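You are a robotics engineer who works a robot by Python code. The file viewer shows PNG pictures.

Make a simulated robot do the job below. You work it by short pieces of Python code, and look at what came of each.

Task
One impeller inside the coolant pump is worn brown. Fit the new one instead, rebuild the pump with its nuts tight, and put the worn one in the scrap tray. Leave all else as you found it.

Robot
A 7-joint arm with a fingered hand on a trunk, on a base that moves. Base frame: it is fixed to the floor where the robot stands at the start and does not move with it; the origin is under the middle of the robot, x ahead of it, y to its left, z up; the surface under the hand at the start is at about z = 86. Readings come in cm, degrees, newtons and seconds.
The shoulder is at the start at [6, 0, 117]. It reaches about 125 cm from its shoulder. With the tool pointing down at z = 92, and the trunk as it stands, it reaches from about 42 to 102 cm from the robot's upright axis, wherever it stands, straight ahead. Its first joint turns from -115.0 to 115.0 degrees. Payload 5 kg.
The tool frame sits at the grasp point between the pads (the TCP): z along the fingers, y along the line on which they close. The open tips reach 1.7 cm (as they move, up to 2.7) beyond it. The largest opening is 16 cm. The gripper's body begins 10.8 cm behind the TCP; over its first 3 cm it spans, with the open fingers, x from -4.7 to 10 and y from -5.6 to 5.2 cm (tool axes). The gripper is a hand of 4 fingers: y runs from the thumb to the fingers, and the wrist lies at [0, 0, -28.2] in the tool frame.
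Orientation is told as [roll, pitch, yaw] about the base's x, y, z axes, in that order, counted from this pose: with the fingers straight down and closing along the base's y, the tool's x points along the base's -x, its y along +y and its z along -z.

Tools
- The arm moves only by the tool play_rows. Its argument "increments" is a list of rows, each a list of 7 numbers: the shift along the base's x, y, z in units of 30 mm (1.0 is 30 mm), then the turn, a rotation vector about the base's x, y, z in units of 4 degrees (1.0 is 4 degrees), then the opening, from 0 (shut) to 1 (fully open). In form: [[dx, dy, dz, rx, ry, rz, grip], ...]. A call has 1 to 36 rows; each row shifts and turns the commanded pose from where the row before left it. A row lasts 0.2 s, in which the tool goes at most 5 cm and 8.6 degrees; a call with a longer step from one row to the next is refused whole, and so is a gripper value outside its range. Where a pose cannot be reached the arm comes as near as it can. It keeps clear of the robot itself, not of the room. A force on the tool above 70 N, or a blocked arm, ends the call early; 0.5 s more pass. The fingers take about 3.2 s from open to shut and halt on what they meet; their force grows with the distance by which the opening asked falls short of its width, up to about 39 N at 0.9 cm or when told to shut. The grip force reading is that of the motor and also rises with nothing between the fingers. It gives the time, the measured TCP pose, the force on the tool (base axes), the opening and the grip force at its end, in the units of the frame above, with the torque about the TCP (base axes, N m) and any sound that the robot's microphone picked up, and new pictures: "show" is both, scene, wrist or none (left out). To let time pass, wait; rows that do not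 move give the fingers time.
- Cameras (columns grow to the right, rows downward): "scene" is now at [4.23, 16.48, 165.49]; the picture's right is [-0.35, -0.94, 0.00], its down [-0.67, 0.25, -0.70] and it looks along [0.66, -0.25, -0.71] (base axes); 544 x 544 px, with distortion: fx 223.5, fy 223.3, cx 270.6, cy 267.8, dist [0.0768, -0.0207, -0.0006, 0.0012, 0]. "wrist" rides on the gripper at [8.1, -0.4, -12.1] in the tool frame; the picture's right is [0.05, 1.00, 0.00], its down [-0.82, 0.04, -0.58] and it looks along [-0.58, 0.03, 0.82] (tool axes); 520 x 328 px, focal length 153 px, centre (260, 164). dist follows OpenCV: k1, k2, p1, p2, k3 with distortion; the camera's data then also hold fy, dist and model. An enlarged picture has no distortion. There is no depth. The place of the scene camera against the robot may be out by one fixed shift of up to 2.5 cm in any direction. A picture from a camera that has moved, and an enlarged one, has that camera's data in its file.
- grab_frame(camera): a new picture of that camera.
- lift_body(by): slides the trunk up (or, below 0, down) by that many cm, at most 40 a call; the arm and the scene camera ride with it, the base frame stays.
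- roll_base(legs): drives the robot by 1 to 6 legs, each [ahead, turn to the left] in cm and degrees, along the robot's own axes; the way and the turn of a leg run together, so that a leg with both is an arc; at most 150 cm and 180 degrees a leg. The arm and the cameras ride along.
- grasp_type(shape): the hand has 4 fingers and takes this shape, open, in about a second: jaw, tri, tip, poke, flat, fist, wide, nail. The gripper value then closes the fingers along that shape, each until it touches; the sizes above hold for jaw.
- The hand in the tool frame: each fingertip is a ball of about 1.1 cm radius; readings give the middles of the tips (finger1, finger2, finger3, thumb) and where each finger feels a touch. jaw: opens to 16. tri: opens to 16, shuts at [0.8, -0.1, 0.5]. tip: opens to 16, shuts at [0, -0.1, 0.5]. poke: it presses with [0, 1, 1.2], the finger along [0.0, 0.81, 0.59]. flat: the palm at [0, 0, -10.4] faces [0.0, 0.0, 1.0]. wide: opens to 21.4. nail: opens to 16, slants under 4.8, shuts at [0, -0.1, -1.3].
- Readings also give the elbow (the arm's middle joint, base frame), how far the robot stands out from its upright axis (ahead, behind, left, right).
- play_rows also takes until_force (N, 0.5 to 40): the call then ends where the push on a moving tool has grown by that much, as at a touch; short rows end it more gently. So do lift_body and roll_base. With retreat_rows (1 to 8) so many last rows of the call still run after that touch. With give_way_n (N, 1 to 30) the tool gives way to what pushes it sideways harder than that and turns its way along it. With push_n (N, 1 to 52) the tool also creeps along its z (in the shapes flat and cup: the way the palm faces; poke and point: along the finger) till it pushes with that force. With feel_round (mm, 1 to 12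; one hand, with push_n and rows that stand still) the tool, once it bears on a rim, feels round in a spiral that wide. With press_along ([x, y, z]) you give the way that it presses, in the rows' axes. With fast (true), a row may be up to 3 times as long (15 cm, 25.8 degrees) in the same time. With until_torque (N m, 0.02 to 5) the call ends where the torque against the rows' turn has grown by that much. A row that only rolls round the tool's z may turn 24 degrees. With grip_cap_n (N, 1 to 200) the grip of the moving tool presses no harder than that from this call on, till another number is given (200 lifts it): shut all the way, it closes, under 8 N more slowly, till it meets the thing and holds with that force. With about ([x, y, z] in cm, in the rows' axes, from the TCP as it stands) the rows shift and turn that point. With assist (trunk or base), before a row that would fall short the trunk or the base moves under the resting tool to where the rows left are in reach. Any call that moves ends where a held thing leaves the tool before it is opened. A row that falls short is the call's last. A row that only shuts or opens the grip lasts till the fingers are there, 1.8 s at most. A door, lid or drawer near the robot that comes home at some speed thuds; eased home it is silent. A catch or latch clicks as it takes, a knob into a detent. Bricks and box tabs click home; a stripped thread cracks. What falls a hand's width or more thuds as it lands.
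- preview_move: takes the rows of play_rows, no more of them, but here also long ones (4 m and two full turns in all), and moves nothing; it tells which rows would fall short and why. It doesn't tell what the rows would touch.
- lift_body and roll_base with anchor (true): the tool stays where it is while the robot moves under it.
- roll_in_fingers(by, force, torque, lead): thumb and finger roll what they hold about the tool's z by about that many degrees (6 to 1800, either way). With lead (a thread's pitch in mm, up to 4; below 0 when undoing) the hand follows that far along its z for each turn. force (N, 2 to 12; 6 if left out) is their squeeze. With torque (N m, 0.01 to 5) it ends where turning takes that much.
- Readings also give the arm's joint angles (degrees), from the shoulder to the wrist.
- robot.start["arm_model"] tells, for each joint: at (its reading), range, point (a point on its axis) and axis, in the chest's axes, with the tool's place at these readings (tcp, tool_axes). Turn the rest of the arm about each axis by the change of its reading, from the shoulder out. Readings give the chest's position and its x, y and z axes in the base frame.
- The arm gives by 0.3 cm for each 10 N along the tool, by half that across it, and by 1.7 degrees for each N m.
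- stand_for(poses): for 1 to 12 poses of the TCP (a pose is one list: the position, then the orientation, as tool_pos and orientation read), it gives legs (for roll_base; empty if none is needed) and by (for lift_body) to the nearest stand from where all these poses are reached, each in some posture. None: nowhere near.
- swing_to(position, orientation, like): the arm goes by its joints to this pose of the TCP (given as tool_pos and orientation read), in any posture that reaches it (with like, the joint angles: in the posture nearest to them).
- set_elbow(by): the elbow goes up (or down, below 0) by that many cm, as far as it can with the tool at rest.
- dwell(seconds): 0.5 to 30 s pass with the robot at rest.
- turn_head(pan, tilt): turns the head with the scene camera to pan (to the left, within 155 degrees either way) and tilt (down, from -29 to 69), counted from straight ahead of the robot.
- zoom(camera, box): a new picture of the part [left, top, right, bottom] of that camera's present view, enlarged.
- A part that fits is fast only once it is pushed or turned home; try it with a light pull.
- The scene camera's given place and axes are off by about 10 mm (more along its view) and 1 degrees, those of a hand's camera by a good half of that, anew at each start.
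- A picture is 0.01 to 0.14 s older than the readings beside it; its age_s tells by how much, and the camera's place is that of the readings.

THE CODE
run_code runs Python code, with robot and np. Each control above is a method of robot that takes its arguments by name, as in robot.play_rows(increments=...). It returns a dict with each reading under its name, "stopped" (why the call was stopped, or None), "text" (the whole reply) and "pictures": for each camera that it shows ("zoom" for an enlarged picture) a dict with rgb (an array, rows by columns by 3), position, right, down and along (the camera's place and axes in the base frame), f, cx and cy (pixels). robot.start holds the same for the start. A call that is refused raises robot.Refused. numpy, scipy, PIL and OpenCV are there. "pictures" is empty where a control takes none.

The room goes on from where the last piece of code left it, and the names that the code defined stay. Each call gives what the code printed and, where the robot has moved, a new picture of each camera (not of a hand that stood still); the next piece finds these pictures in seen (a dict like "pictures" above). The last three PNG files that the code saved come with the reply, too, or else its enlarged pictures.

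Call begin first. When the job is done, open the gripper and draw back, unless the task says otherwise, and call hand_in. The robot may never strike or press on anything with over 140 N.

Request:
begin()

```text
The code runs in /workdir/runs/start0.
clock: 0.0
tool_pos: [64.97, -4.74, 112.51]
orientation: [0.1, 0.0, 0.0]
wrist_force: [0.7, -0.3, -0.2]
moment: [-0.02, 0.0, -0.01]
finger_gap: 16.01
grip_force: 0.1
shape: jaw
fingertips: [[3.02, 9.02, 0.67], [-0.05, 9.0, 0.74], [-3.07, 9.01, 0.68], [0.01, -9.17, 0.41]]
joint angles: [24.9, 18.5, 24.4, 107.7, -9.1, 55.6, -86.5]
elbow: [24.35, -6.52, 163.07]
trunk travel left (down, up): [-52.5, 46.5]
robot x, y, heading: [-0.22, -0.11, 0.1]
stands out: [70.4, 31.0, 35.0, 35.0]
chest position: [-0.02, 0.07, 116.94]
chest axes: [[1.0, 0.0, -0.0001], [0.0, 1.0, 0.0], [0.0001, 0.0, 1.0]]
head pan, tilt: [-20.6, 45.4]
at 0 s; pictures: scene, wrist
```

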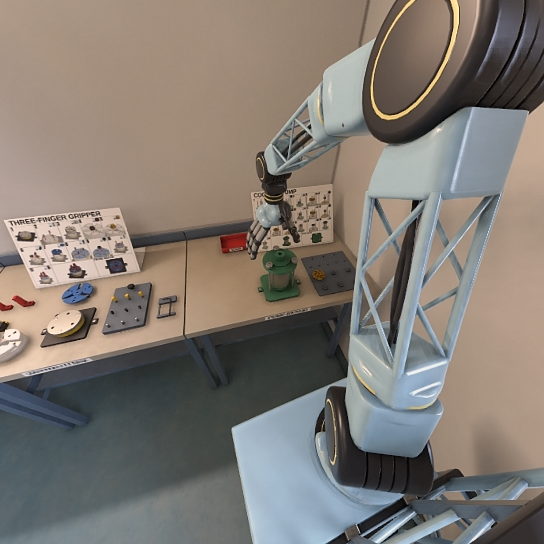

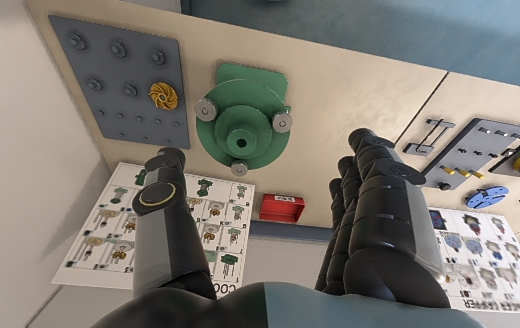

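```python
import pprint
print(robot.start.keys())
pprint.pprint(robot.start['arm_model'])
for k,v in robot.start['pictures'].items():
    print(k,{a:b for a,b in v.items() if a!='rgb'})
from PIL import Image
def sv(p,name):
    Image.fromarray(p['rgb']).save(name)
z=robot.zoom(camera='scene',box=[240,230,360,330]); sv(z['pictures']['zoom'],'a.png'); print(z['text'])
z=robot.zoom(camera='scene',box=[245,175,345,260]); sv(z['pictures']['zoom'],'b.png')
z=robot.zoom(camera='wrist',box=[170,50,310,190]); sv(z['pictures']['zoom'],'c.png')
```

```text
dict_keys(['stopped', 'text', 'clock', 'tool_pos', 'orientation', 'wrist_force', 'moment', 'finger_gap', 'grip_force', 'shape', 'fingertips', 'joint angles', 'elbow', 'trunk travel left (down, up)', 'robot x, y, heading', 'stands out', 'chest position', 'chest axes', 'head pan, tilt', 'pictures', 'arm_model'])
{'at': [24.91, 18.51, 24.41, 107.74, -9.09, 55.64, -86.47],
 'axis': [[0.0001, 0.0, -1.0],
          [0.4212, 0.907, 0.0001],
          [0.2878, -0.1337, 0.9483],
          [0.028, 0.991, 0.1312],
          [0.824, 0.0514, -0.5642],
          [-0.0617, 0.9981, 0.0008],
          [0.0002, 0.0008, -1.0]],
 'point': [[5.99, 0.0, -9.99],
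           [5.99, 0.0, 0.01],
           [10.3, -2.01, 14.21],
           [24.49, -6.63, 46.1],
           [39.09, -6.41, 41.3],
           [64.91, -4.8, 23.62],
           [64.91, -4.79, 16.62]],
 'range': [[-112.0, 112.0],
           [-18.0, 155.0],
           [-147.0, 147.0],
           [2.0, 147.0],
           [-164.0, 164.0],
           [-115.0, 115.0],
           [-172.0, 172.0]],
 'slides': [False, False, False, False, False, False, False],
 'tcp': [64.92, -4.77, -4.55],
 'tool_axes': [[-1.0, -0.0002, -0.0002],
               [-0.0002, 1.0, 0.0008],
               [0.0002, 0.0008, -1.0]]}
scene {'position': array([  4.23,  16.48, 165.49]), 'right': array([-3.52e-01, -9.36e-01,  1.00e-04]), 'down': array([-0.6661,  0.2505, -0.7026]), 'along': array([ 0.6576, -0.2473, -0.7116]), 'f': 223.5, 'cx': 270.6, 'cy': 267.8, 'fy': 223.3, 'dist': array([ 0.0768, -0.0207, -0.0006,  0.0012,  0.    ]), 'model': 'radial', 'age_s': 0.026}
wrist {'position': array([ 56.83,  -5.2 , 124.43]), 'right': array([-5.300e-02,  9.986e-01,  6.000e-04]), 'down': array([0.815 , 0.043 , 0.5779]), 'along': array([ 0.5771,  0.0311, -0.816 ]), 'f': 152.9, 'cx': 260.0, 'cy': 164.0, 'age_s': 0.027}
4.58 times; it has an f, cx and cy of its own
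at 0 s; pictures: a.png, b.png, c.png
```

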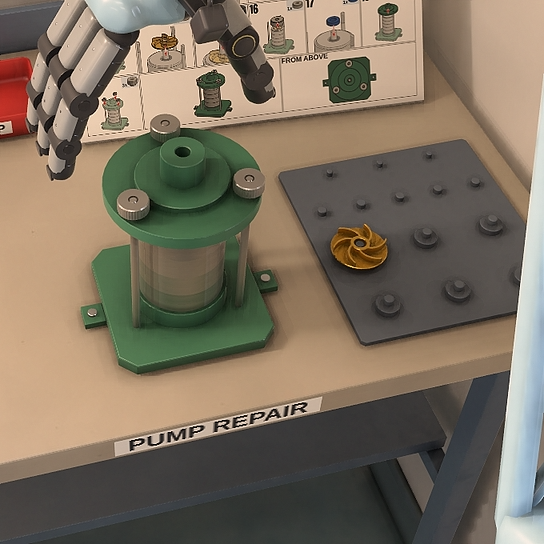

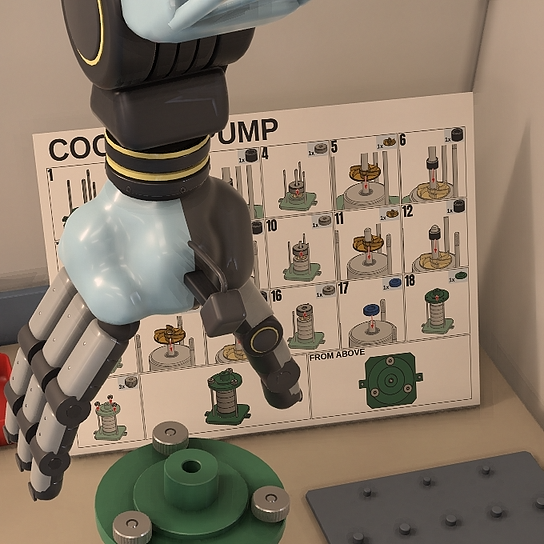

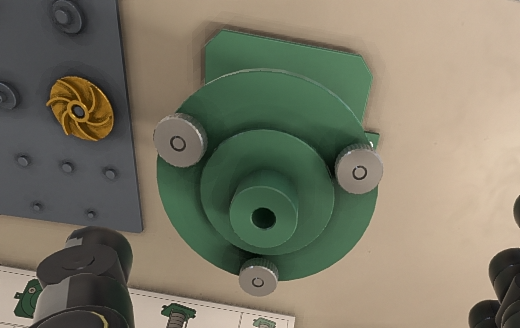

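```python
from scipy.spatial.transform import Rotation as Rot
import cv2, time
R0=np.diag([-1.,1,-1])
S={'r':robot.start}
def Rof(o): return Rot.from_euler('xyz',o,degrees=True).as_matrix()@R0
def Oof(R): return Rot.from_matrix(R@R0.T).as_euler('xyz',degrees=True)
def ray(p,u,v):
    if 'dist' in p and p['dist'] is not None and np.any(p['dist']):
        K=np.array([[p['f'],0,p['cx']],[0,p.get('fy',p['f']),p['cy']],[0,0,1]])
        x,y=cv2.undistortPoints(np.array([[[u,v]]],float),K,np.array(p['dist'],float))[0,0]
    else:
        x=(u-p['cx'])/p['f']; y=(v-p['cy'])/p.get('fy',p['f'])
    d=np.array(p['along'])+x*np.array(p['right'])+y*np.array(p['down'])
    return np.array(p['position'],float),d/np.linalg.norm(d)
def onz(p,u,v,z):
    o,d=ray(p,u,v); return o+d*(z-o[2])/d[2]
def proj(p,X):
    q=np.array(X,float)-p['position']
    c=np.array([q@p['right'],q@p['down'],q@p['along']])
    x,y=c[:2]/c[2]
    if 'dist' in p and p['dist'] is not None and np.any(p['dist']):
        k1,k2,p1,p2,k3=p['dist']; r2=x*x+y*y; s=1+k1*r2+k2*r2*r2+k3*r2**3
        x,y=x*s+2*p1*x*y+p2*(r2+2*x*x), y*s+p1*(r2+2*y*y)+2*p2*x*y
    return np.array([p['cx']+p['f']*x,p['cy']+p.get('fy',p['f'])*y])
def tri(obs):
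    A=np.zeros((3,3));b=np.zeros(3)
    rs=[ray(*o) for o in obs]
    for o,d in rs:
        M=np.eye(3)-np.outer(d,d);A+=M;b+=M@o
    X=np.linalg.solve(A,b)
    return X,[round(float(np.linalg.norm(np.cross(X-o,d))),2) for o,d in rs]
def st(r,full=False):
    S['r']=r
    print('t',r.get('clock'),'pos',r['tool_pos'],'ori',r['orientation'],'F',r['wrist_force'],'M',r['moment'],'gap',r['finger_gap'],'gf',r['grip_force'],'stop',r['stopped'])
    if full: print(r['text'])
    return r
G={'g':1.0}
def rows_to(pos=None,ori=None,g=None,step=3.0,astep=7.0,nmin=1):
    r=S['r']; p0=np.array(r['tool_pos']); 
    if g is None: g=G['g']
    d=np.zeros(3) if pos is None else np.array(pos,float)-p0
    rv=np.zeros(3) if ori is None else np.degrees(Rot.from_matrix(Rof(ori)@Rof(r['orientation']).T).as_rotvec())
    n=int(max(nmin,np.ceil(np.linalg.norm(d)/step),np.ceil(np.linalg.norm(rv)/astep)))
    return [[*(d/n/3),*(rv/n/4),g] for _ in range(n)]
def go(pos=None,ori=None,g=None,step=3.0,astep=7.0,nmin=1,full=False,**kw):
    rows=rows_to(pos,ori,g,step,astep,nmin)
    if g is not None: G['g']=g
    while rows:
        r=robot.play_rows(increments=[[float(x) for x in w] for w in rows[:36]],**kw); rows=rows[36:]
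        if r['stopped']: break
    return st(r,full)
def zm(cam,box,name=None):
    p=robot.zoom(camera=cam,box=[float(b) for b in box])['pictures']['zoom']
    if name: sv(p,name)
    return p
P0=robot.start['pictures']
print(onz(P0['scene'],280,290,86),onz(P0['scene'],251,252,86),onz(P0['scene'],333,243,86),onz(P0['scene'],234,245,86))
print(onz(P0['wrist'],165,97,87),onz(P0['scene'],319,275,87))
r=go([62,22,118],[0,0,0],full=True)
```

```text
[ 62.89136004 -10.14599223  86.        ] [92.55738772 -5.49328164 86.        ] [ 83.6357432  -50.48000337  86.        ] [101.46169215   1.59267128  86.        ]
[ 65.680076   -26.48325433  87.        ] [ 64.13165479 -30.67498236  87.        ]
t 2.5 pos [61.96, 21.88, 117.98] ori [0.0, 0.0, 0.0] F [-0.1, -0.4, -0.8] M [0.02, -0.03, 0.01] gap 16.01 gf 0.0 stop None
clock: 2.5
tool_pos: [61.96, 21.88, 117.98]
orientation: [0.0, 0.0, 0.0]
wrist_force: [-0.1, -0.4, -0.8]
moment: [0.02, -0.03, 0.01]
finger_gap: 16.01
grip_force: 0.0
shape: jaw
fingertips: [[2.99, 8.96, 0.54], [-0.01, 9.04, 0.67], [-3.05, 8.99, 0.62], [0.01, -9.17, 0.41]]
joint angles: [3.9, 17.4, 30.8, 102.7, -10.0, 62.7, -59.6]
elbow: [24.49, 0.8, 163.37]
joints allow a turn about the tool's z of: [240.0, -160.0]
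trunk travel left (down, up): [-52.5, 46.5]
robot x, y, heading: [-0.22, -0.11, 0.1]
stands out: [68.4, 31.0, 35.0, 35.0]
chest position: [-0.02, 0.05, 116.94]
chest axes: [[1.0, -0.0001, -0.0001], [0.0001, 1.0, 0.0002], [0.0001, -0.0002, 1.0]]
head pan, tilt: [-20.6, 45.4]
at 3 s; pictures: scene, wrist
```

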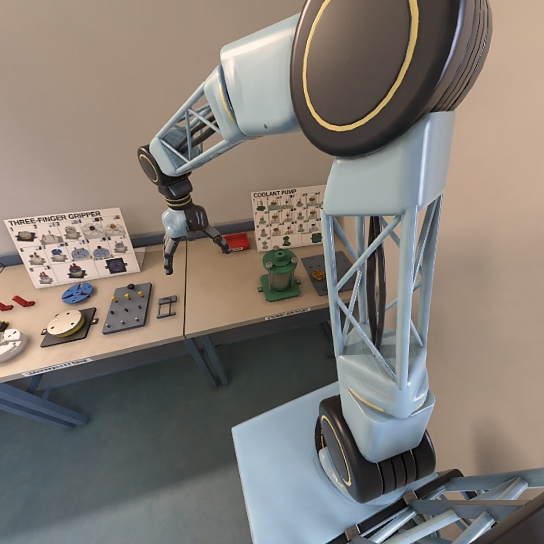

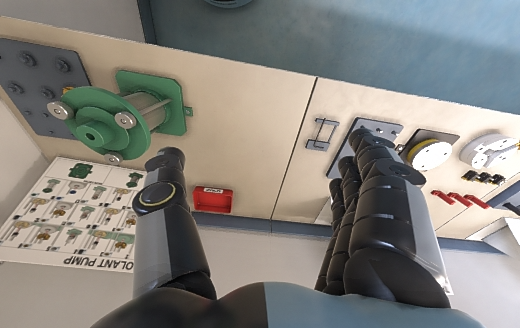

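```python
zm('scene',[248,186,292,230],'a.png')
zm('scene',[284,182,328,226],'b.png')
zm('scene',[250,180,330,260],'c.png')
```

```text
at 3 s; pictures: a.png, b.png, c.png
```

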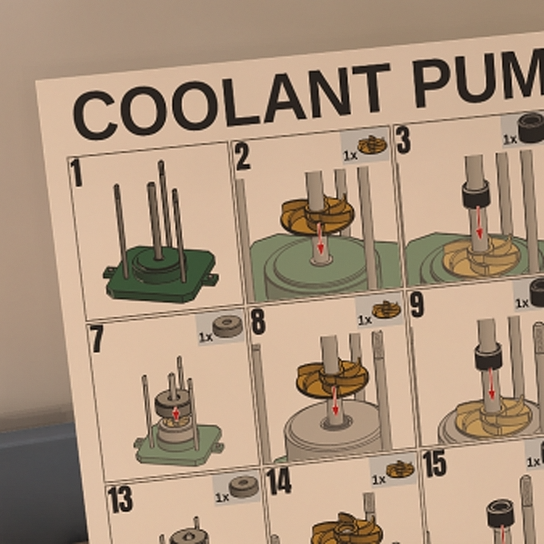

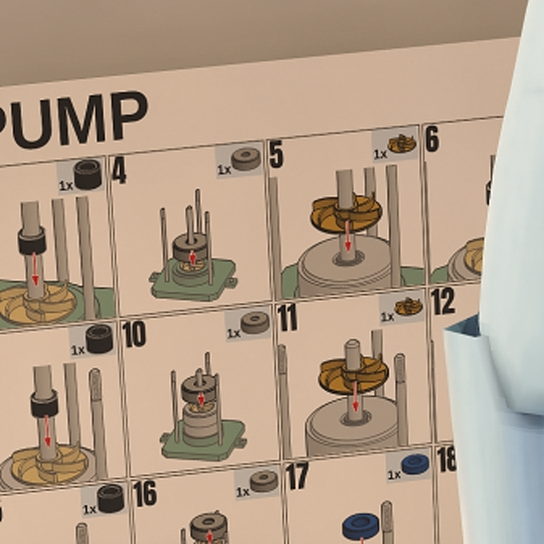

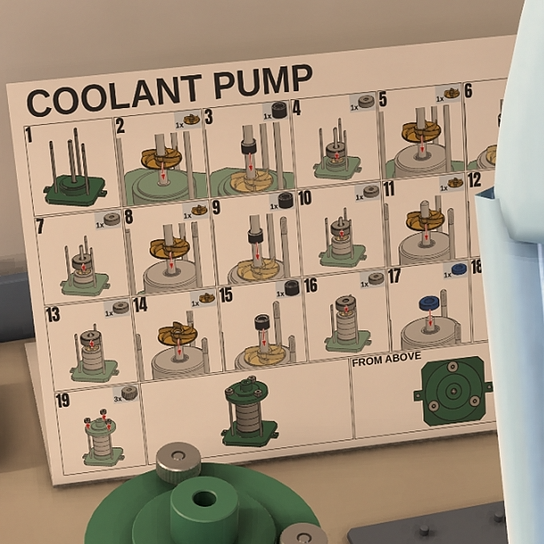

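```python
zm('scene',[252,214,292,254],'a.png')
zm('scene',[284,208,324,248],'b.png')
r=go([62,-25,120],[0,0,0])
zm('wrist',[170,40,350,160],'c.png')
```

```text
t 6.3 pos [61.86, -24.82, 119.9] ori [0.2, 0.0, 0.0] F [0.5, -0.5, -0.1] M [0.0, 0.0, -0.03] gap 16.01 gf 0.0 stop None
at 6 s; pictures: scene, wrist, a.png, b.png, c.png
```

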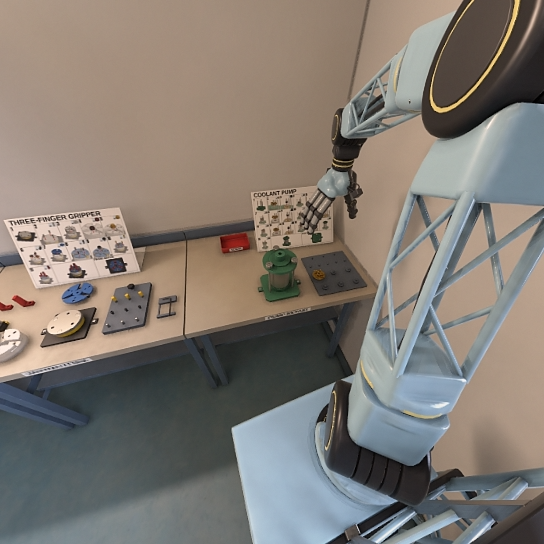

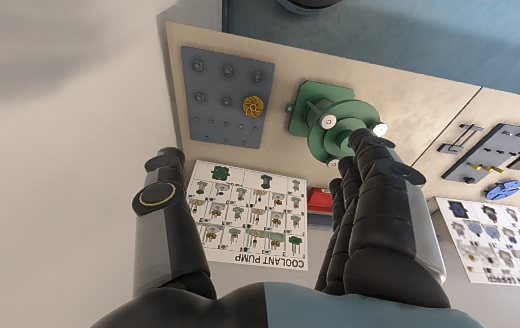

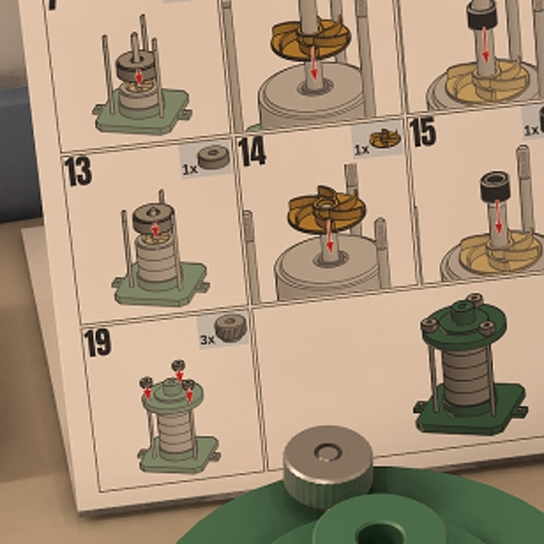

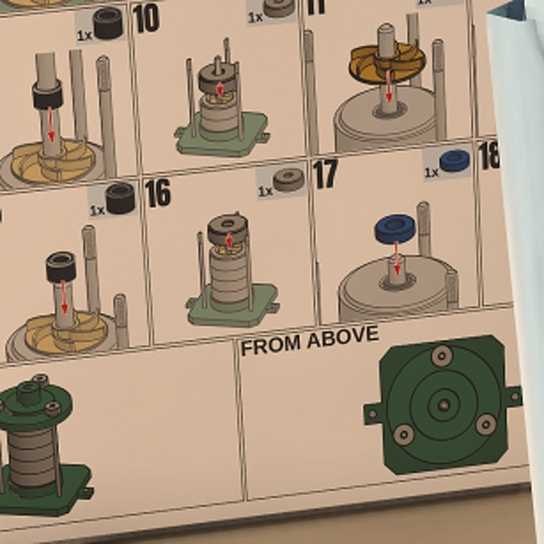

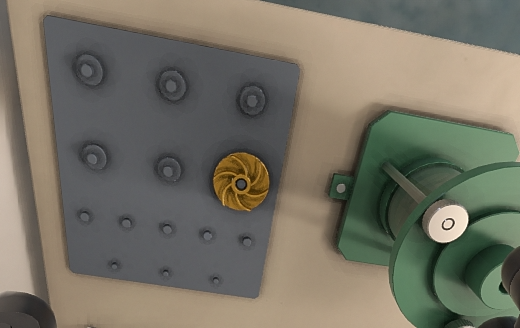

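```python
r=st(robot.grasp_type(shape='tip'),True)
t=time.time()
z=robot.zoom(camera='wrist',box=[130,0,390,164]); print(time.time()-t)
print({k:v for k,v in z.items() if k!='pictures'})
print({k:(v if k!='rgb' else v.shape) for k,v in z['pictures']['zoom'].items()})
z=robot.grab_frame(camera='wrist')
print({k:v for k,v in z.items() if k!='pictures'})
print({k:(v if k!='rgb' else v.shape) for k,v in z['pictures']['wrist'].items()})
```

```text
t 7.2 pos [61.86, -24.85, 119.88] ori [0.1, 0.0, -0.1] F [-0.1, 0.5, -0.5] M [0.03, -0.01, 0.0] gap 16.01 gf 0.0 stop None
clock: 7.2
tool_pos: [61.86, -24.85, 119.88]
orientation: [0.1, 0.0, -0.1]
wrist_force: [-0.1, 0.5, -0.5]
moment: [0.03, -0.01, 0.0]
finger_gap: 16.01
grip_force: 0.0
shape: tip
fingertips: [[3.1, 12.13, -1.24], [-0.01, 9.04, 0.67], [-3.03, 12.24, -1.27], [0.01, -9.23, 0.39]]
joint angles: [38.6, 16.2, 17.6, 99.5, -5.3, 65.1, -109.4]
elbow: [20.77, -10.01, 163.92]
trunk travel left (down, up): [-52.5, 46.5]
robot x, y, heading: [-0.22, -0.11, 0.1]
stands out: [67.8, 31.0, 35.0, 35.8]
chest position: [-0.02, 0.06, 116.9]
chest axes: [[1.0, 0.0, -0.0001], [0.0, 1.0, 0.0001], [0.0001, -0.0001, 1.0]]
head pan, tilt: [-20.6, 45.4]
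0.7201564311981201
{'stopped': None, 'text': '2.00 times; it has an f, cx and cy of its own', '2.00 times; it has an f, cx and cy of its own': ''}
{'position': array([ 53.72, -25.33, 132.21]), 'right': array([-5.390e-02,  9.986e-01,  9.000e-04]), 'down': array([0.8154, 0.0436, 0.5772]), 'along': array([ 0.5764,  0.0319, -0.8166]), 'f': 305.9, 'cx': 260.0, 'cy': 328.0, 'age_s': 0.05, 'rgb': (328, 520, 3)}
{'stopped': None, 'text': 'taken', 'taken': ''}
{'position': array([ 53.72, -25.33, 132.21]), 'right': array([-5.390e-02,  9.986e-01,  9.000e-04]), 'down': array([0.8154, 0.0436, 0.5772]), 'along': array([ 0.5764,  0.0319, -0.8166]), 'f': 152.9, 'cx': 260.0, 'cy': 164.0, 'age_s': 0.05, 'rgb': (328, 520, 3)}
at 7 s; pictures: scene, wrist, 016_zoom.png
```

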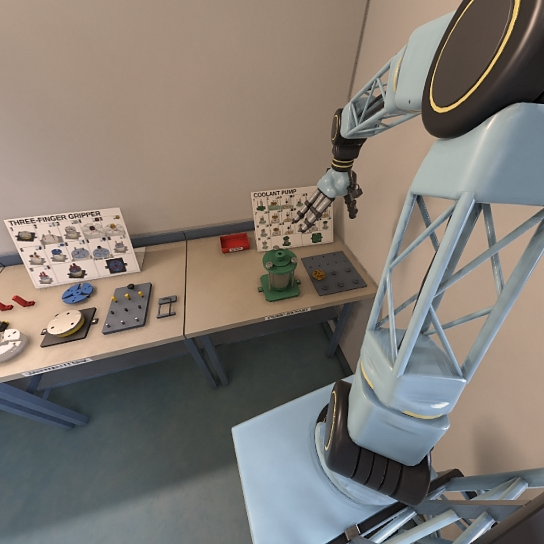

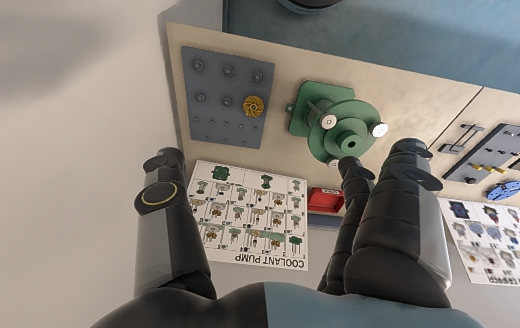

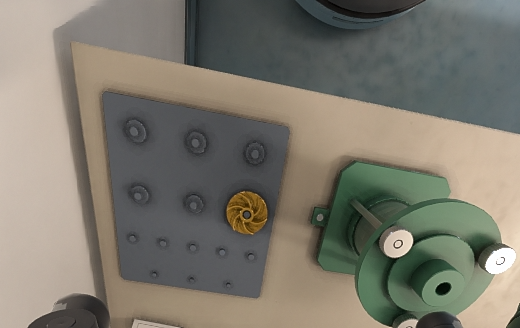

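```python
w0=P0['wrist']; w1=seen['wrist']
print('nutR',tri([(w0,205.5,110.5),(w1,329,122)]))
print('nutL',tri([(w0,282,123),(w1,380.5,130)]))
print('hole',tri([(w0,241.3,143),(w1,351.5,144.5)]))
print('imp',tri([(w0,162.5,97.5),(w1,253,107)]))
def mosaic(k=3,region=(0,0,520,328)):
    # tiles of the wrist view enlarged k times, joined to one picture
    tw,th=520/k,328/k
    x0,y0,x1,y1=region
    nx=int(np.ceil((x1-x0)/tw-1e-6)); ny=int(np.ceil((y1-y0)/th-1e-6))
    x0=min(x0,520-nx*tw); y0=min(y0,328-ny*th)
    out=np.zeros((328*ny,520*nx,3),np.uint8); first=None
    for j in range(ny):
        for i in range(nx):
            p=zm('wrist',[max(0,x0+i*tw),max(0,y0+j*th),min(520,x0+(i+1)*tw),min(328,y0+(j+1)*th)])
            if first is None: first=dict(p)
            ex=(p['cx']+520*i-first['cx'],p['cy']+328*j-first['cy'],p['f']-first['f'])
            if max(map(abs,ex))>0.15: print('tile off',i,j,ex)
            out[328*j:328*(j+1),520*i:520*(i+1)]=p['rgb']
    first['rgb']=out
    first['tp']=np.array(S['r']['tool_pos']); first['to']=np.array(S['r']['orientation'])
    return first
r=go([68,-20,112],[0,0,0])
m=mosaic(3,(0,0,520,218)); sv(m,'a.png')
print({k:v for k,v in m.items() if k!='rgb'})
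r=st(robot.dwell(seconds=0.5))
print({k:v for k,v in robot.grab_frame(camera='wrist')['pictures']['wrist'].items() if k!='rgb'})
```

```text
nutR (array([ 63.01860344, -11.90116502, 104.3782192 ]), [0.07, 0.07])
nutL (array([ 63.91124248,  -1.91204174, 104.87957622]), [0.01, 0.01])
hole (array([ 66.4726609 ,  -7.1665249 , 106.27424346]), [0.07, 0.07])
imp (array([ 65.59549852, -26.62690445,  87.77653324]), [0.04, 0.04])
t 8.6 pos [68.17, -20.11, 112.08] ori [0.0, 0.1, 0.0] F [-0.5, 0.3, -0.7] M [0.0, 0.03, 0.03] gap 16.01 gf 0.0 stop None
tile off 1 0 (-0.20000000000004547, -0.30000000000001137, -0.19999999999998863)
tile off 2 0 (-0.40000000000009095, 0.0, 0.0)
tile off 0 1 (-0.7000000000000455, -0.10000000000002274, -0.2999999999999545)
tile off 1 1 (-0.20000000000004547, -0.10000000000002274, -0.2999999999999545)
tile off 2 1 (0.2999999999999545, -0.10000000000002274, -0.2999999999999545)
{'position': array([ 60.04, -20.56, 124.36]), 'right': array([-5.060e-02,  9.987e-01, -5.000e-04]), 'down': array([0.8158, 0.0416, 0.5768]), 'along': array([ 0.5762,  0.0288, -0.8168]), 'f': 458.9, 'cx': 780.2, 'cy': 492.1, 'age_s': 0.031, 'tp': array([ 68.17, -20.11, 112.08]), 'to': array([0. , 0.1, 0. ])}
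t 9.1 pos [68.27, -20.09, 112.0] ori [0.0, 0.0, 0.0] F [0.5, 0.3, -0.4] M [0.01, 0.02, 0.03] gap 16.01 gf 0.0 stop None
{'position': array([ 60.01, -20.55, 124.23]), 'right': array([-0.0524,  0.9987,  0.0012]), 'down': array([0.817 , 0.0422, 0.575 ]), 'along': array([ 0.5742,  0.0312, -0.8182]), 'f': 152.9, 'cx': 260.0, 'cy': 164.0, 'age_s': 0.04}
at 9 s; pictures: scene, wrist, a.png
```

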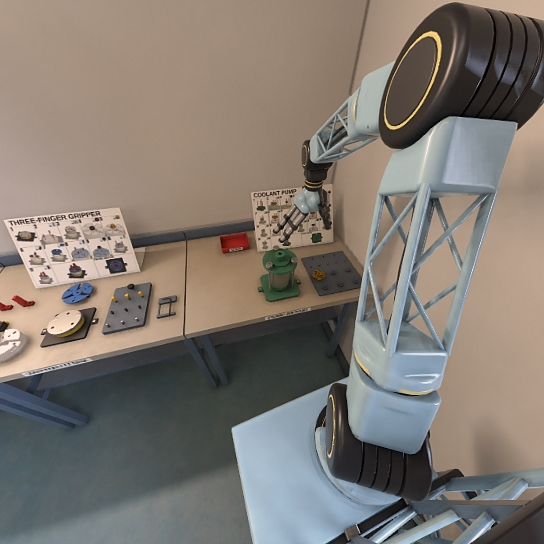

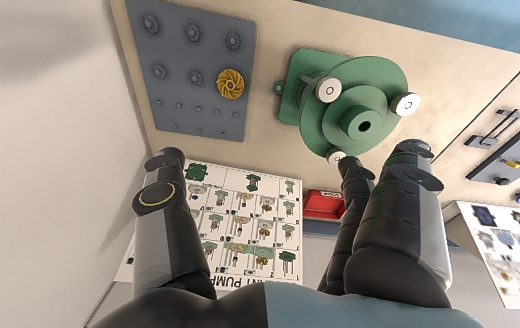

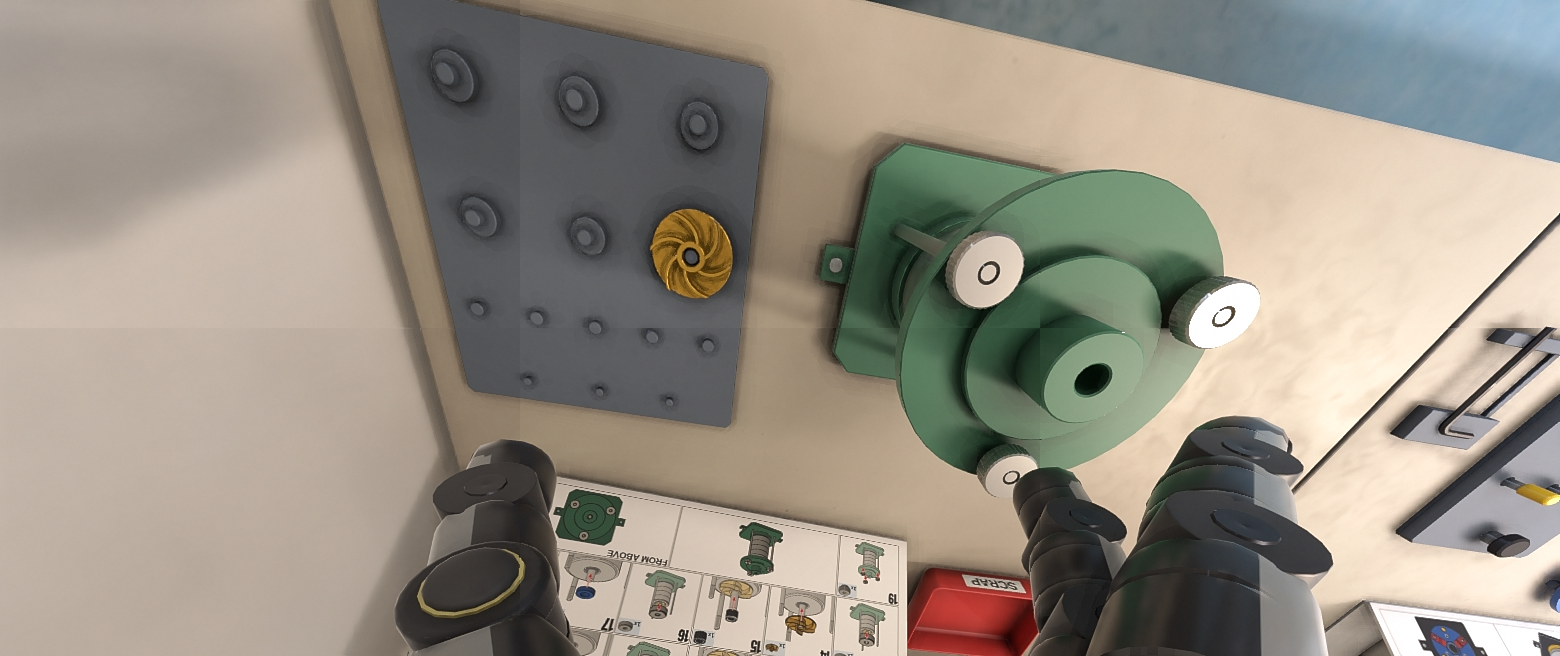

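```python
def avgpose(n=4):
    ps=[];Rs=[];cp=[];cR=[]
    for i in range(n):
        r=robot.dwell(seconds=0.5); S['r']=r
        ps.append(r['tool_pos']); Rs.append(Rof(r['orientation']))
        p=robot.grab_frame(camera='wrist')['pictures']['wrist']
        cp.append(p['position']); cR.append(np.array([p['right'],p['down'],p['along']]).T)
    return dict(tp=np.mean(ps,0),tR=Rot.from_matrix(Rs).mean().as_matrix(),cp=np.mean(cp,0),cR=Rot.from_matrix(cR).mean().as_matrix(),sd=np.std(ps,0),csd=np.std(cp,0))
def mosaic(k=4,region=(0,0,520,246)):
    tw,th=520/k,328/k
    x0,y0,x1,y1=region
    nx=int(np.ceil((x1-x0)/tw-1e-6)); ny=int(np.ceil((y1-y0)/th-1e-6))
    x0=min(x0,520-nx*tw); y0=min(y0,328-ny*th)
    out=np.zeros((328*ny,520*nx,3),np.uint8); first=None
    for j in range(ny):
        for i in range(nx):
            p=zm('wrist',[x0+i*tw,y0+j*th,x0+(i+1)*tw,y0+(j+1)*th])
            if first is None: first=dict(p)
            out[328*j:328*(j+1),520*i:520*(i+1)]=p['rgb']
    first['rgb']=out
    return first
V=[]
def view(pos,ori):
    go(pos,ori)
    a=avgpose(); m=mosaic(); m.update(a); V.append(m)
    print(a['tp'].round(2),a['sd'].round(3),a['csd'].round(3),(a['tR'].T@(a['cp']-a['tp'])).round(3),m['f'],m['cx'],m['cy'])
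t=time.time()
view([68,-20,112],[0,0,0])
view([68,-7,113],[0,0,0])
view([68,-14,120],[0,0,0])
print(time.time()-t)
sv(V[1],'a.png')
```

```text
t 9.7 pos [67.83, -20.17, 112.18] ori [0.0, 0.0, 0.0] F [-0.3, -0.1, 0.1] M [0.05, 0.02, -0.02] gap 16.01 gf 0.0 stop None
[ 67.82 -20.16 112.18] [0. 0. 0.] [0. 0. 0.] [  8.13  -0.38 -12.24] 611.8 1040.0 656.0
t 13.2 pos [68.08, -6.91, 112.85] ori [-0.1, 0.0, 0.0] F [-0.4, -0.2, -0.2] M [0.0, 0.01, -0.01] gap 16.01 gf 0.1 stop None
[ 68.09  -6.89 112.83] [0.    0.004 0.   ] [0.    0.009 0.   ] [  8.2    -0.647 -12.09 ] 611.8 1040.0 656.0
t 16.5 pos [68.02, -13.89, 120.13] ori [0.2, -0.1, 0.1] F [0.2, 0.1, 0.3] M [-0.03, 0.0, 0.0] gap 16.01 gf 0.1 stop None
[ 68.02 -13.89 120.12] [0.004 0.004 0.005] [0.004 0.004 0.   ] [  8.091  -0.475 -12.146] 611.8 1040.0 656.0
35.20521688461304
at 19 s; pictures: scene, wrist
```

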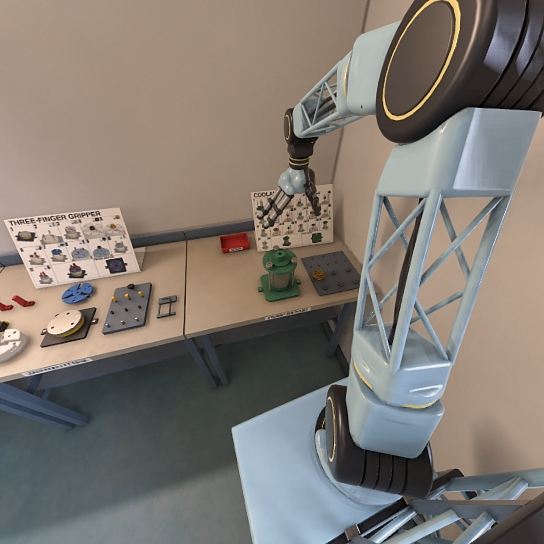

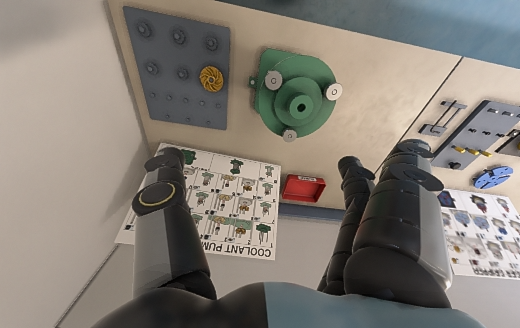

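```python
def avgpose(n=1):
    r=S['r']; p=robot.grab_frame(camera='wrist')['pictures']['wrist']
    return dict(tp=np.array(r['tool_pos']),tR=Rof(r['orientation']),cp=np.array(p['position']),cR=np.array([p['right'],p['down'],p['along']]).T,sd=np.zeros(3),csd=np.zeros(3))
view([66,-14,116],[0,0,45])
view([66,-14,116],[0,0,90])
view([66,-14,116],[0,0,-45])
view([66,-16,116],[0,0,-90])
print(S['r']['text'])
def sheet(ims,name,cols=2,scale=0.37):
    ims=[cv2.resize(i,None,fx=scale,fy=scale,interpolation=cv2.INTER_AREA) for i in ims]
    h=max(i.shape[0] for i in ims); w=max(i.shape[1] for i in ims)
    rows=int(np.ceil(len(ims)/cols)); o=np.zeros((h*rows,w*cols,3),np.uint8)
    for k,i in enumerate(ims): o[h*(k//cols):h*(k//cols)+i.shape[0],w*(k%cols):w*(k%cols)+i.shape[1]]=i
    Image.fromarray(o).save(name)
sheet([v['rgb'] for v in V[3:]],'a.png')
```

```text
t 20.5 pos [66.07, -14.18, 115.92] ori [-0.2, 0.0, 45.0] F [0.3, -0.3, -1.0] M [0.03, -0.01, -0.04] gap 16.01 gf 0.0 stop None
[ 66.07 -14.18 115.92] [0. 0. 0.] [0. 0. 0.] [  8.139  -0.36  -12.109] 611.8 1040.0 656.0
t 22.8 pos [65.86, -13.97, 116.12] ori [0.0, 0.2, 89.7] F [1.0, 0.6, 0.8] M [0.03, -0.01, 0.0] gap 16.01 gf 0.0 stop None
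[ 65.86 -13.97 116.12] [0. 0. 0.] [0. 0. 0.] [  8.06   -0.392 -11.972] 611.8 1040.0 656.0
t 27.2 pos [65.89, -13.86, 115.81] ori [0.1, 0.0, -44.7] F [-0.3, 0.4, 0.5] M [0.03, -0.01, -0.04] gap 16.01 gf 0.0 stop None
[ 65.89 -13.86 115.81] [0. 0. 0.] [0. 0. 0.] [  8.063  -0.403 -12.071] 611.8 1040.0 656.0
t 29.0 pos [66.16, -16.09, 115.93] ori [-0.3, -0.1, -89.8] F [-1.2, 0.4, -0.5] M [-0.04, 0.02, -0.07] gap 16.01 gf 0.0 stop None
[ 66.16 -16.09 115.93] [0. 0. 0.] [0. 0. 0.] [  8.03   -0.375 -12.052] 611.8 1040.0 656.0
clock: 29.0
tool_pos: [66.16, -16.09, 115.93]
orientation: [-0.3, -0.1, -89.8]
wrist_force: [-1.2, 0.4, -0.5]
moment: [-0.04, 0.02, -0.07]
finger_gap: 16.01
grip_force: 0.0
shape: tip
fingertips: [[2.99, 12.21, -1.2], [-0.01, 9.04, 0.67], [-2.99, 12.25, -1.22], [0.01, -9.23, 0.39]]
joint angles: [29.0, 19.3, 17.5, 100.7, -6.8, 61.2, -9.2]
elbow: [24.59, -9.03, 162.73]
joints allow a turn about the tool's z of: [190.0, -210.0]
trunk travel left (down, up): [-52.5, 46.5]
robot x, y, heading: [-0.22, -0.11, 0.1]
stands out: [79.9, 31.0, 35.0, 35.0]
chest position: [-0.03, 0.06, 116.92]
chest axes: [[1.0, 0.0, 0.0], [0.0, 1.0, 0.0001], [0.0, -0.0001, 1.0]]
head pan, tilt: [-20.6, 45.4]
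at 29 s; pictures: scene, wrist, a.png
```

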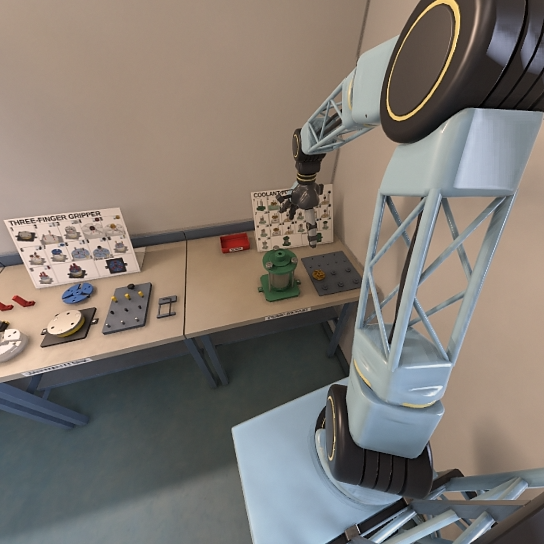

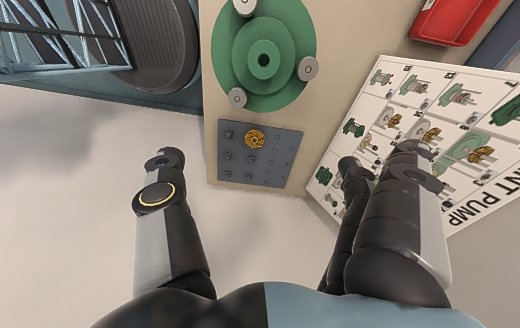

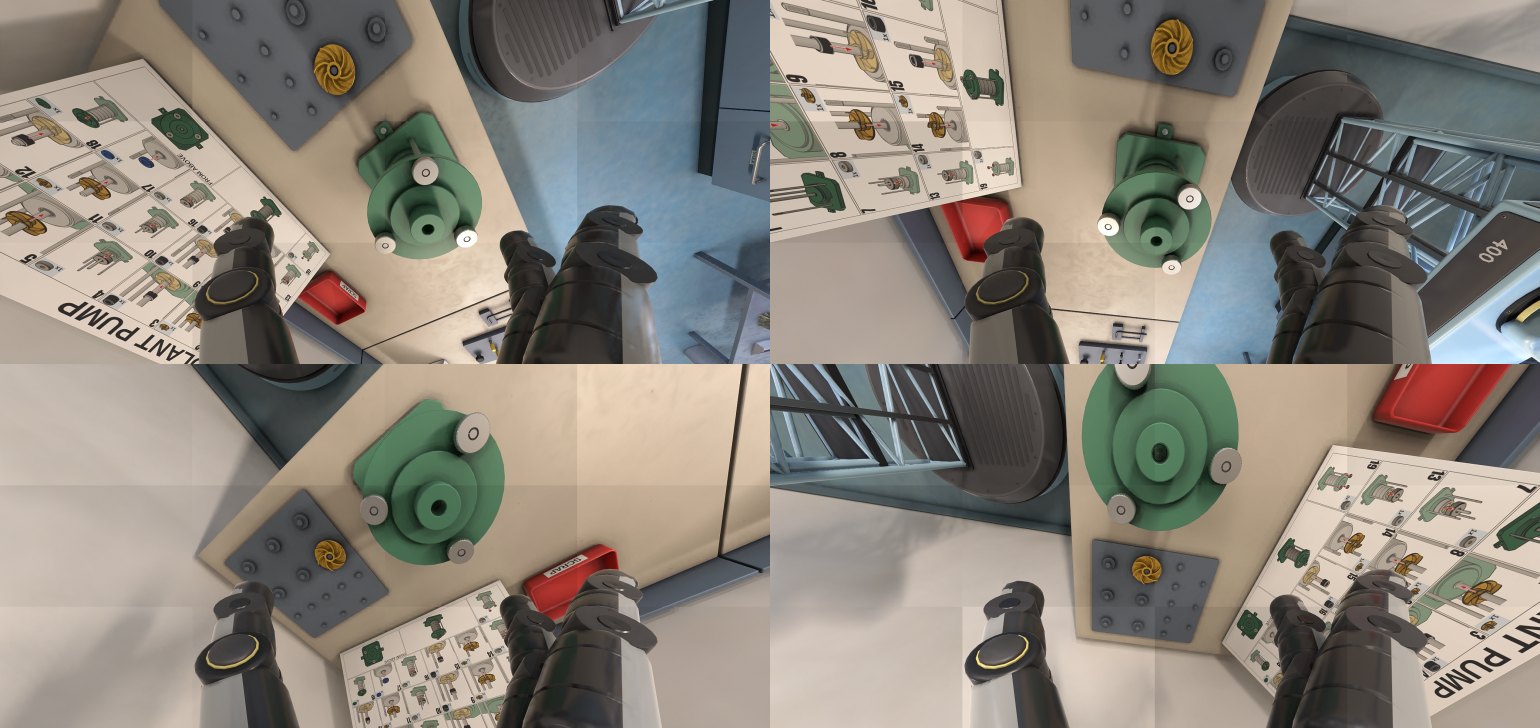

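```python
view([66,-12,116],[0,0,-5])
view([64,-14,116],[0,25,-5])
view([62,-14,116],[0,-20,-5])
view([66,-14,117],[20,0,-5])
view([66,-12,117],[-20,0,-5])
go([66,-14,116],[0,0,-5])
sheet([v['rgb'] for v in V[7:]],'a.png')
```

```text
t 32.1 pos [66.1, -12.0, 116.17] ori [0.0, -0.3, -5.3] F [-1.5, 0.2, -0.4] M [-0.01, 0.03, 0.01] gap 16.01 gf 0.1 stop None
[ 66.1  -12.   116.17] [0. 0. 0.] [0. 0. 0.] [  8.18   -0.564 -12.063] 611.8 1040.0 656.0
t 33.4 pos [63.91, -14.1, 116.05] ori [0.2, 25.3, -4.9] F [-0.3, -1.3, -0.9] M [0.01, -0.03, 0.02] gap 16.01 gf 0.1 stop None
[ 63.91 -14.1  116.05] [0. 0. 0.] [0. 0. 0.] [  8.209  -0.4   -12.148] 611.8 1040.0 656.0
t 35.3 pos [62.13, -14.02, 116.07] ori [-0.3, -20.1, -4.9] F [-0.4, -0.7, -0.6] M [0.02, 0.01, 0.04] gap 16.01 gf 0.2 stop None
[ 62.13 -14.02 116.07] [0. 0. 0.] [0. 0. 0.] [  8.058  -0.406 -12.094] 611.8 1040.0 656.0
t 37.0 pos [65.92, -13.93, 116.94] ori [20.2, 0.1, -5.0] F [-0.2, 0.7, 0.4] M [-0.01, -0.01, 0.0] gap 16.01 gf 0.0 stop None
[ 65.92 -13.93 116.94] [0. 0. 0.] [0. 0. 0.] [  8.097  -0.484 -12.097] 611.8 1040.0 656.0
t 38.5 pos [66.03, -12.05, 116.95] ori [-19.8, 0.0, -4.9] F [0.8, 0.0, -0.4] M [-0.05, 0.0, 0.02] gap 16.01 gf 0.1 stop None
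[ 66.03 -12.05 116.95] [0. 0. 0.] [0. 0. 0.] [  8.048  -0.41  -12.139] 611.8 1040.0 656.0
t 39.5 pos [65.8, -13.94, 116.04] ori [-0.2, 0.1, -4.9] F [-0.2, -0.6, 0.0] M [-0.04, 0.04, 0.0] gap 16.01 gf 0.0 stop None
at 40 s; pictures: scene, wrist, a.png
```

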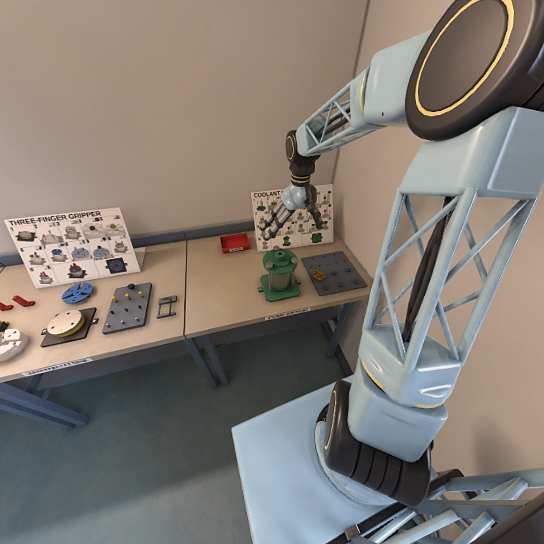

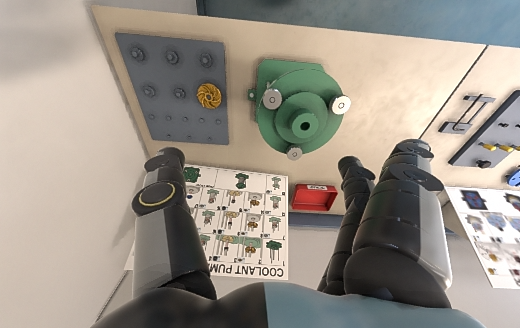

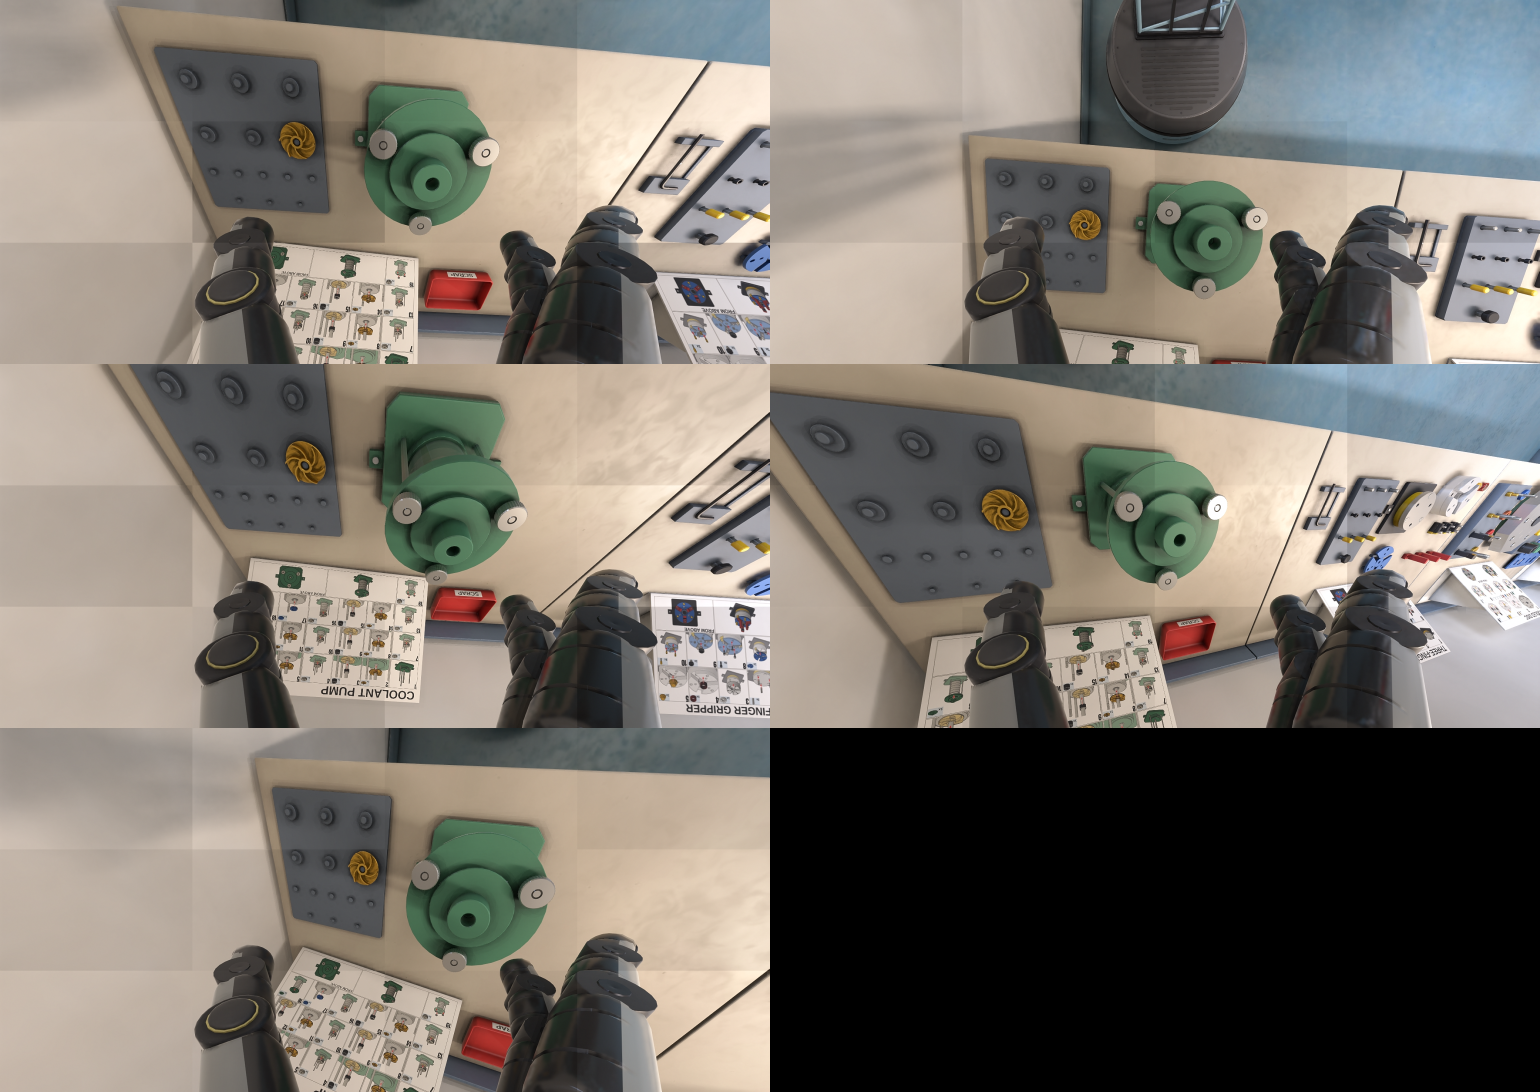

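```python
from scipy import ndimage as ndi
from scipy.optimize import least_squares
def projN(p,X):
    q=np.asarray(X,float)-p['position']
    c=q@np.array([p['right'],p['down'],p['along']]).T
    return np.stack([p['cx']+p['f']*c[...,0]/c[...,2],p['cy']+p['f']*c[...,1]/c[...,2]],-1)
def samp(p,X,img=None):
    uv=projN(p,X).astype(np.float32)-0.5
    return cv2.remap(p['rgb'] if img is None else img,uv[...,0],uv[...,1],cv2.INTER_CUBIC,borderValue=0)
def ortho(p,c,half,n=200):
    # top view: up = +x, left = +y
    t=(np.arange(n)+0.5)/n*2*half-half
    X=np.zeros((n,n,3)); X[...,0]=c[0]-t[:,None]; X[...,1]=c[1]-t[None,:]; X[...,2]=c[2]
    return samp(p,X)
L=dict(nR=[63.0,-11.9,104.5],nL=[63.9,-1.9,104.6],nF=[72.4,-7.7,104.5],hole=[66.47,-7.17,106.3],imp=[65.6,-26.6,87.8])
L['bolt']=list(onz(V[7],360/0.37,139/0.37,87))
print(L)
ims=[]
for k in L:
    for v in V: ims.append(ortho(v,L[k],2.0,128))
sheet(ims,'a.png',cols=12,scale=1)
```

```text
{'nR': [63.0, -11.9, 104.5], 'nL': [63.9, -1.9, 104.6], 'nF': [72.4, -7.7, 104.5], 'hole': [66.47, -7.17, 106.3], 'imp': [65.6, -26.6, 87.8], 'bolt': [np.float64(65.65071118073057), np.float64(-16.277449897763628), np.float64(87.0)]}
at 40 s; pictures: a.png
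```

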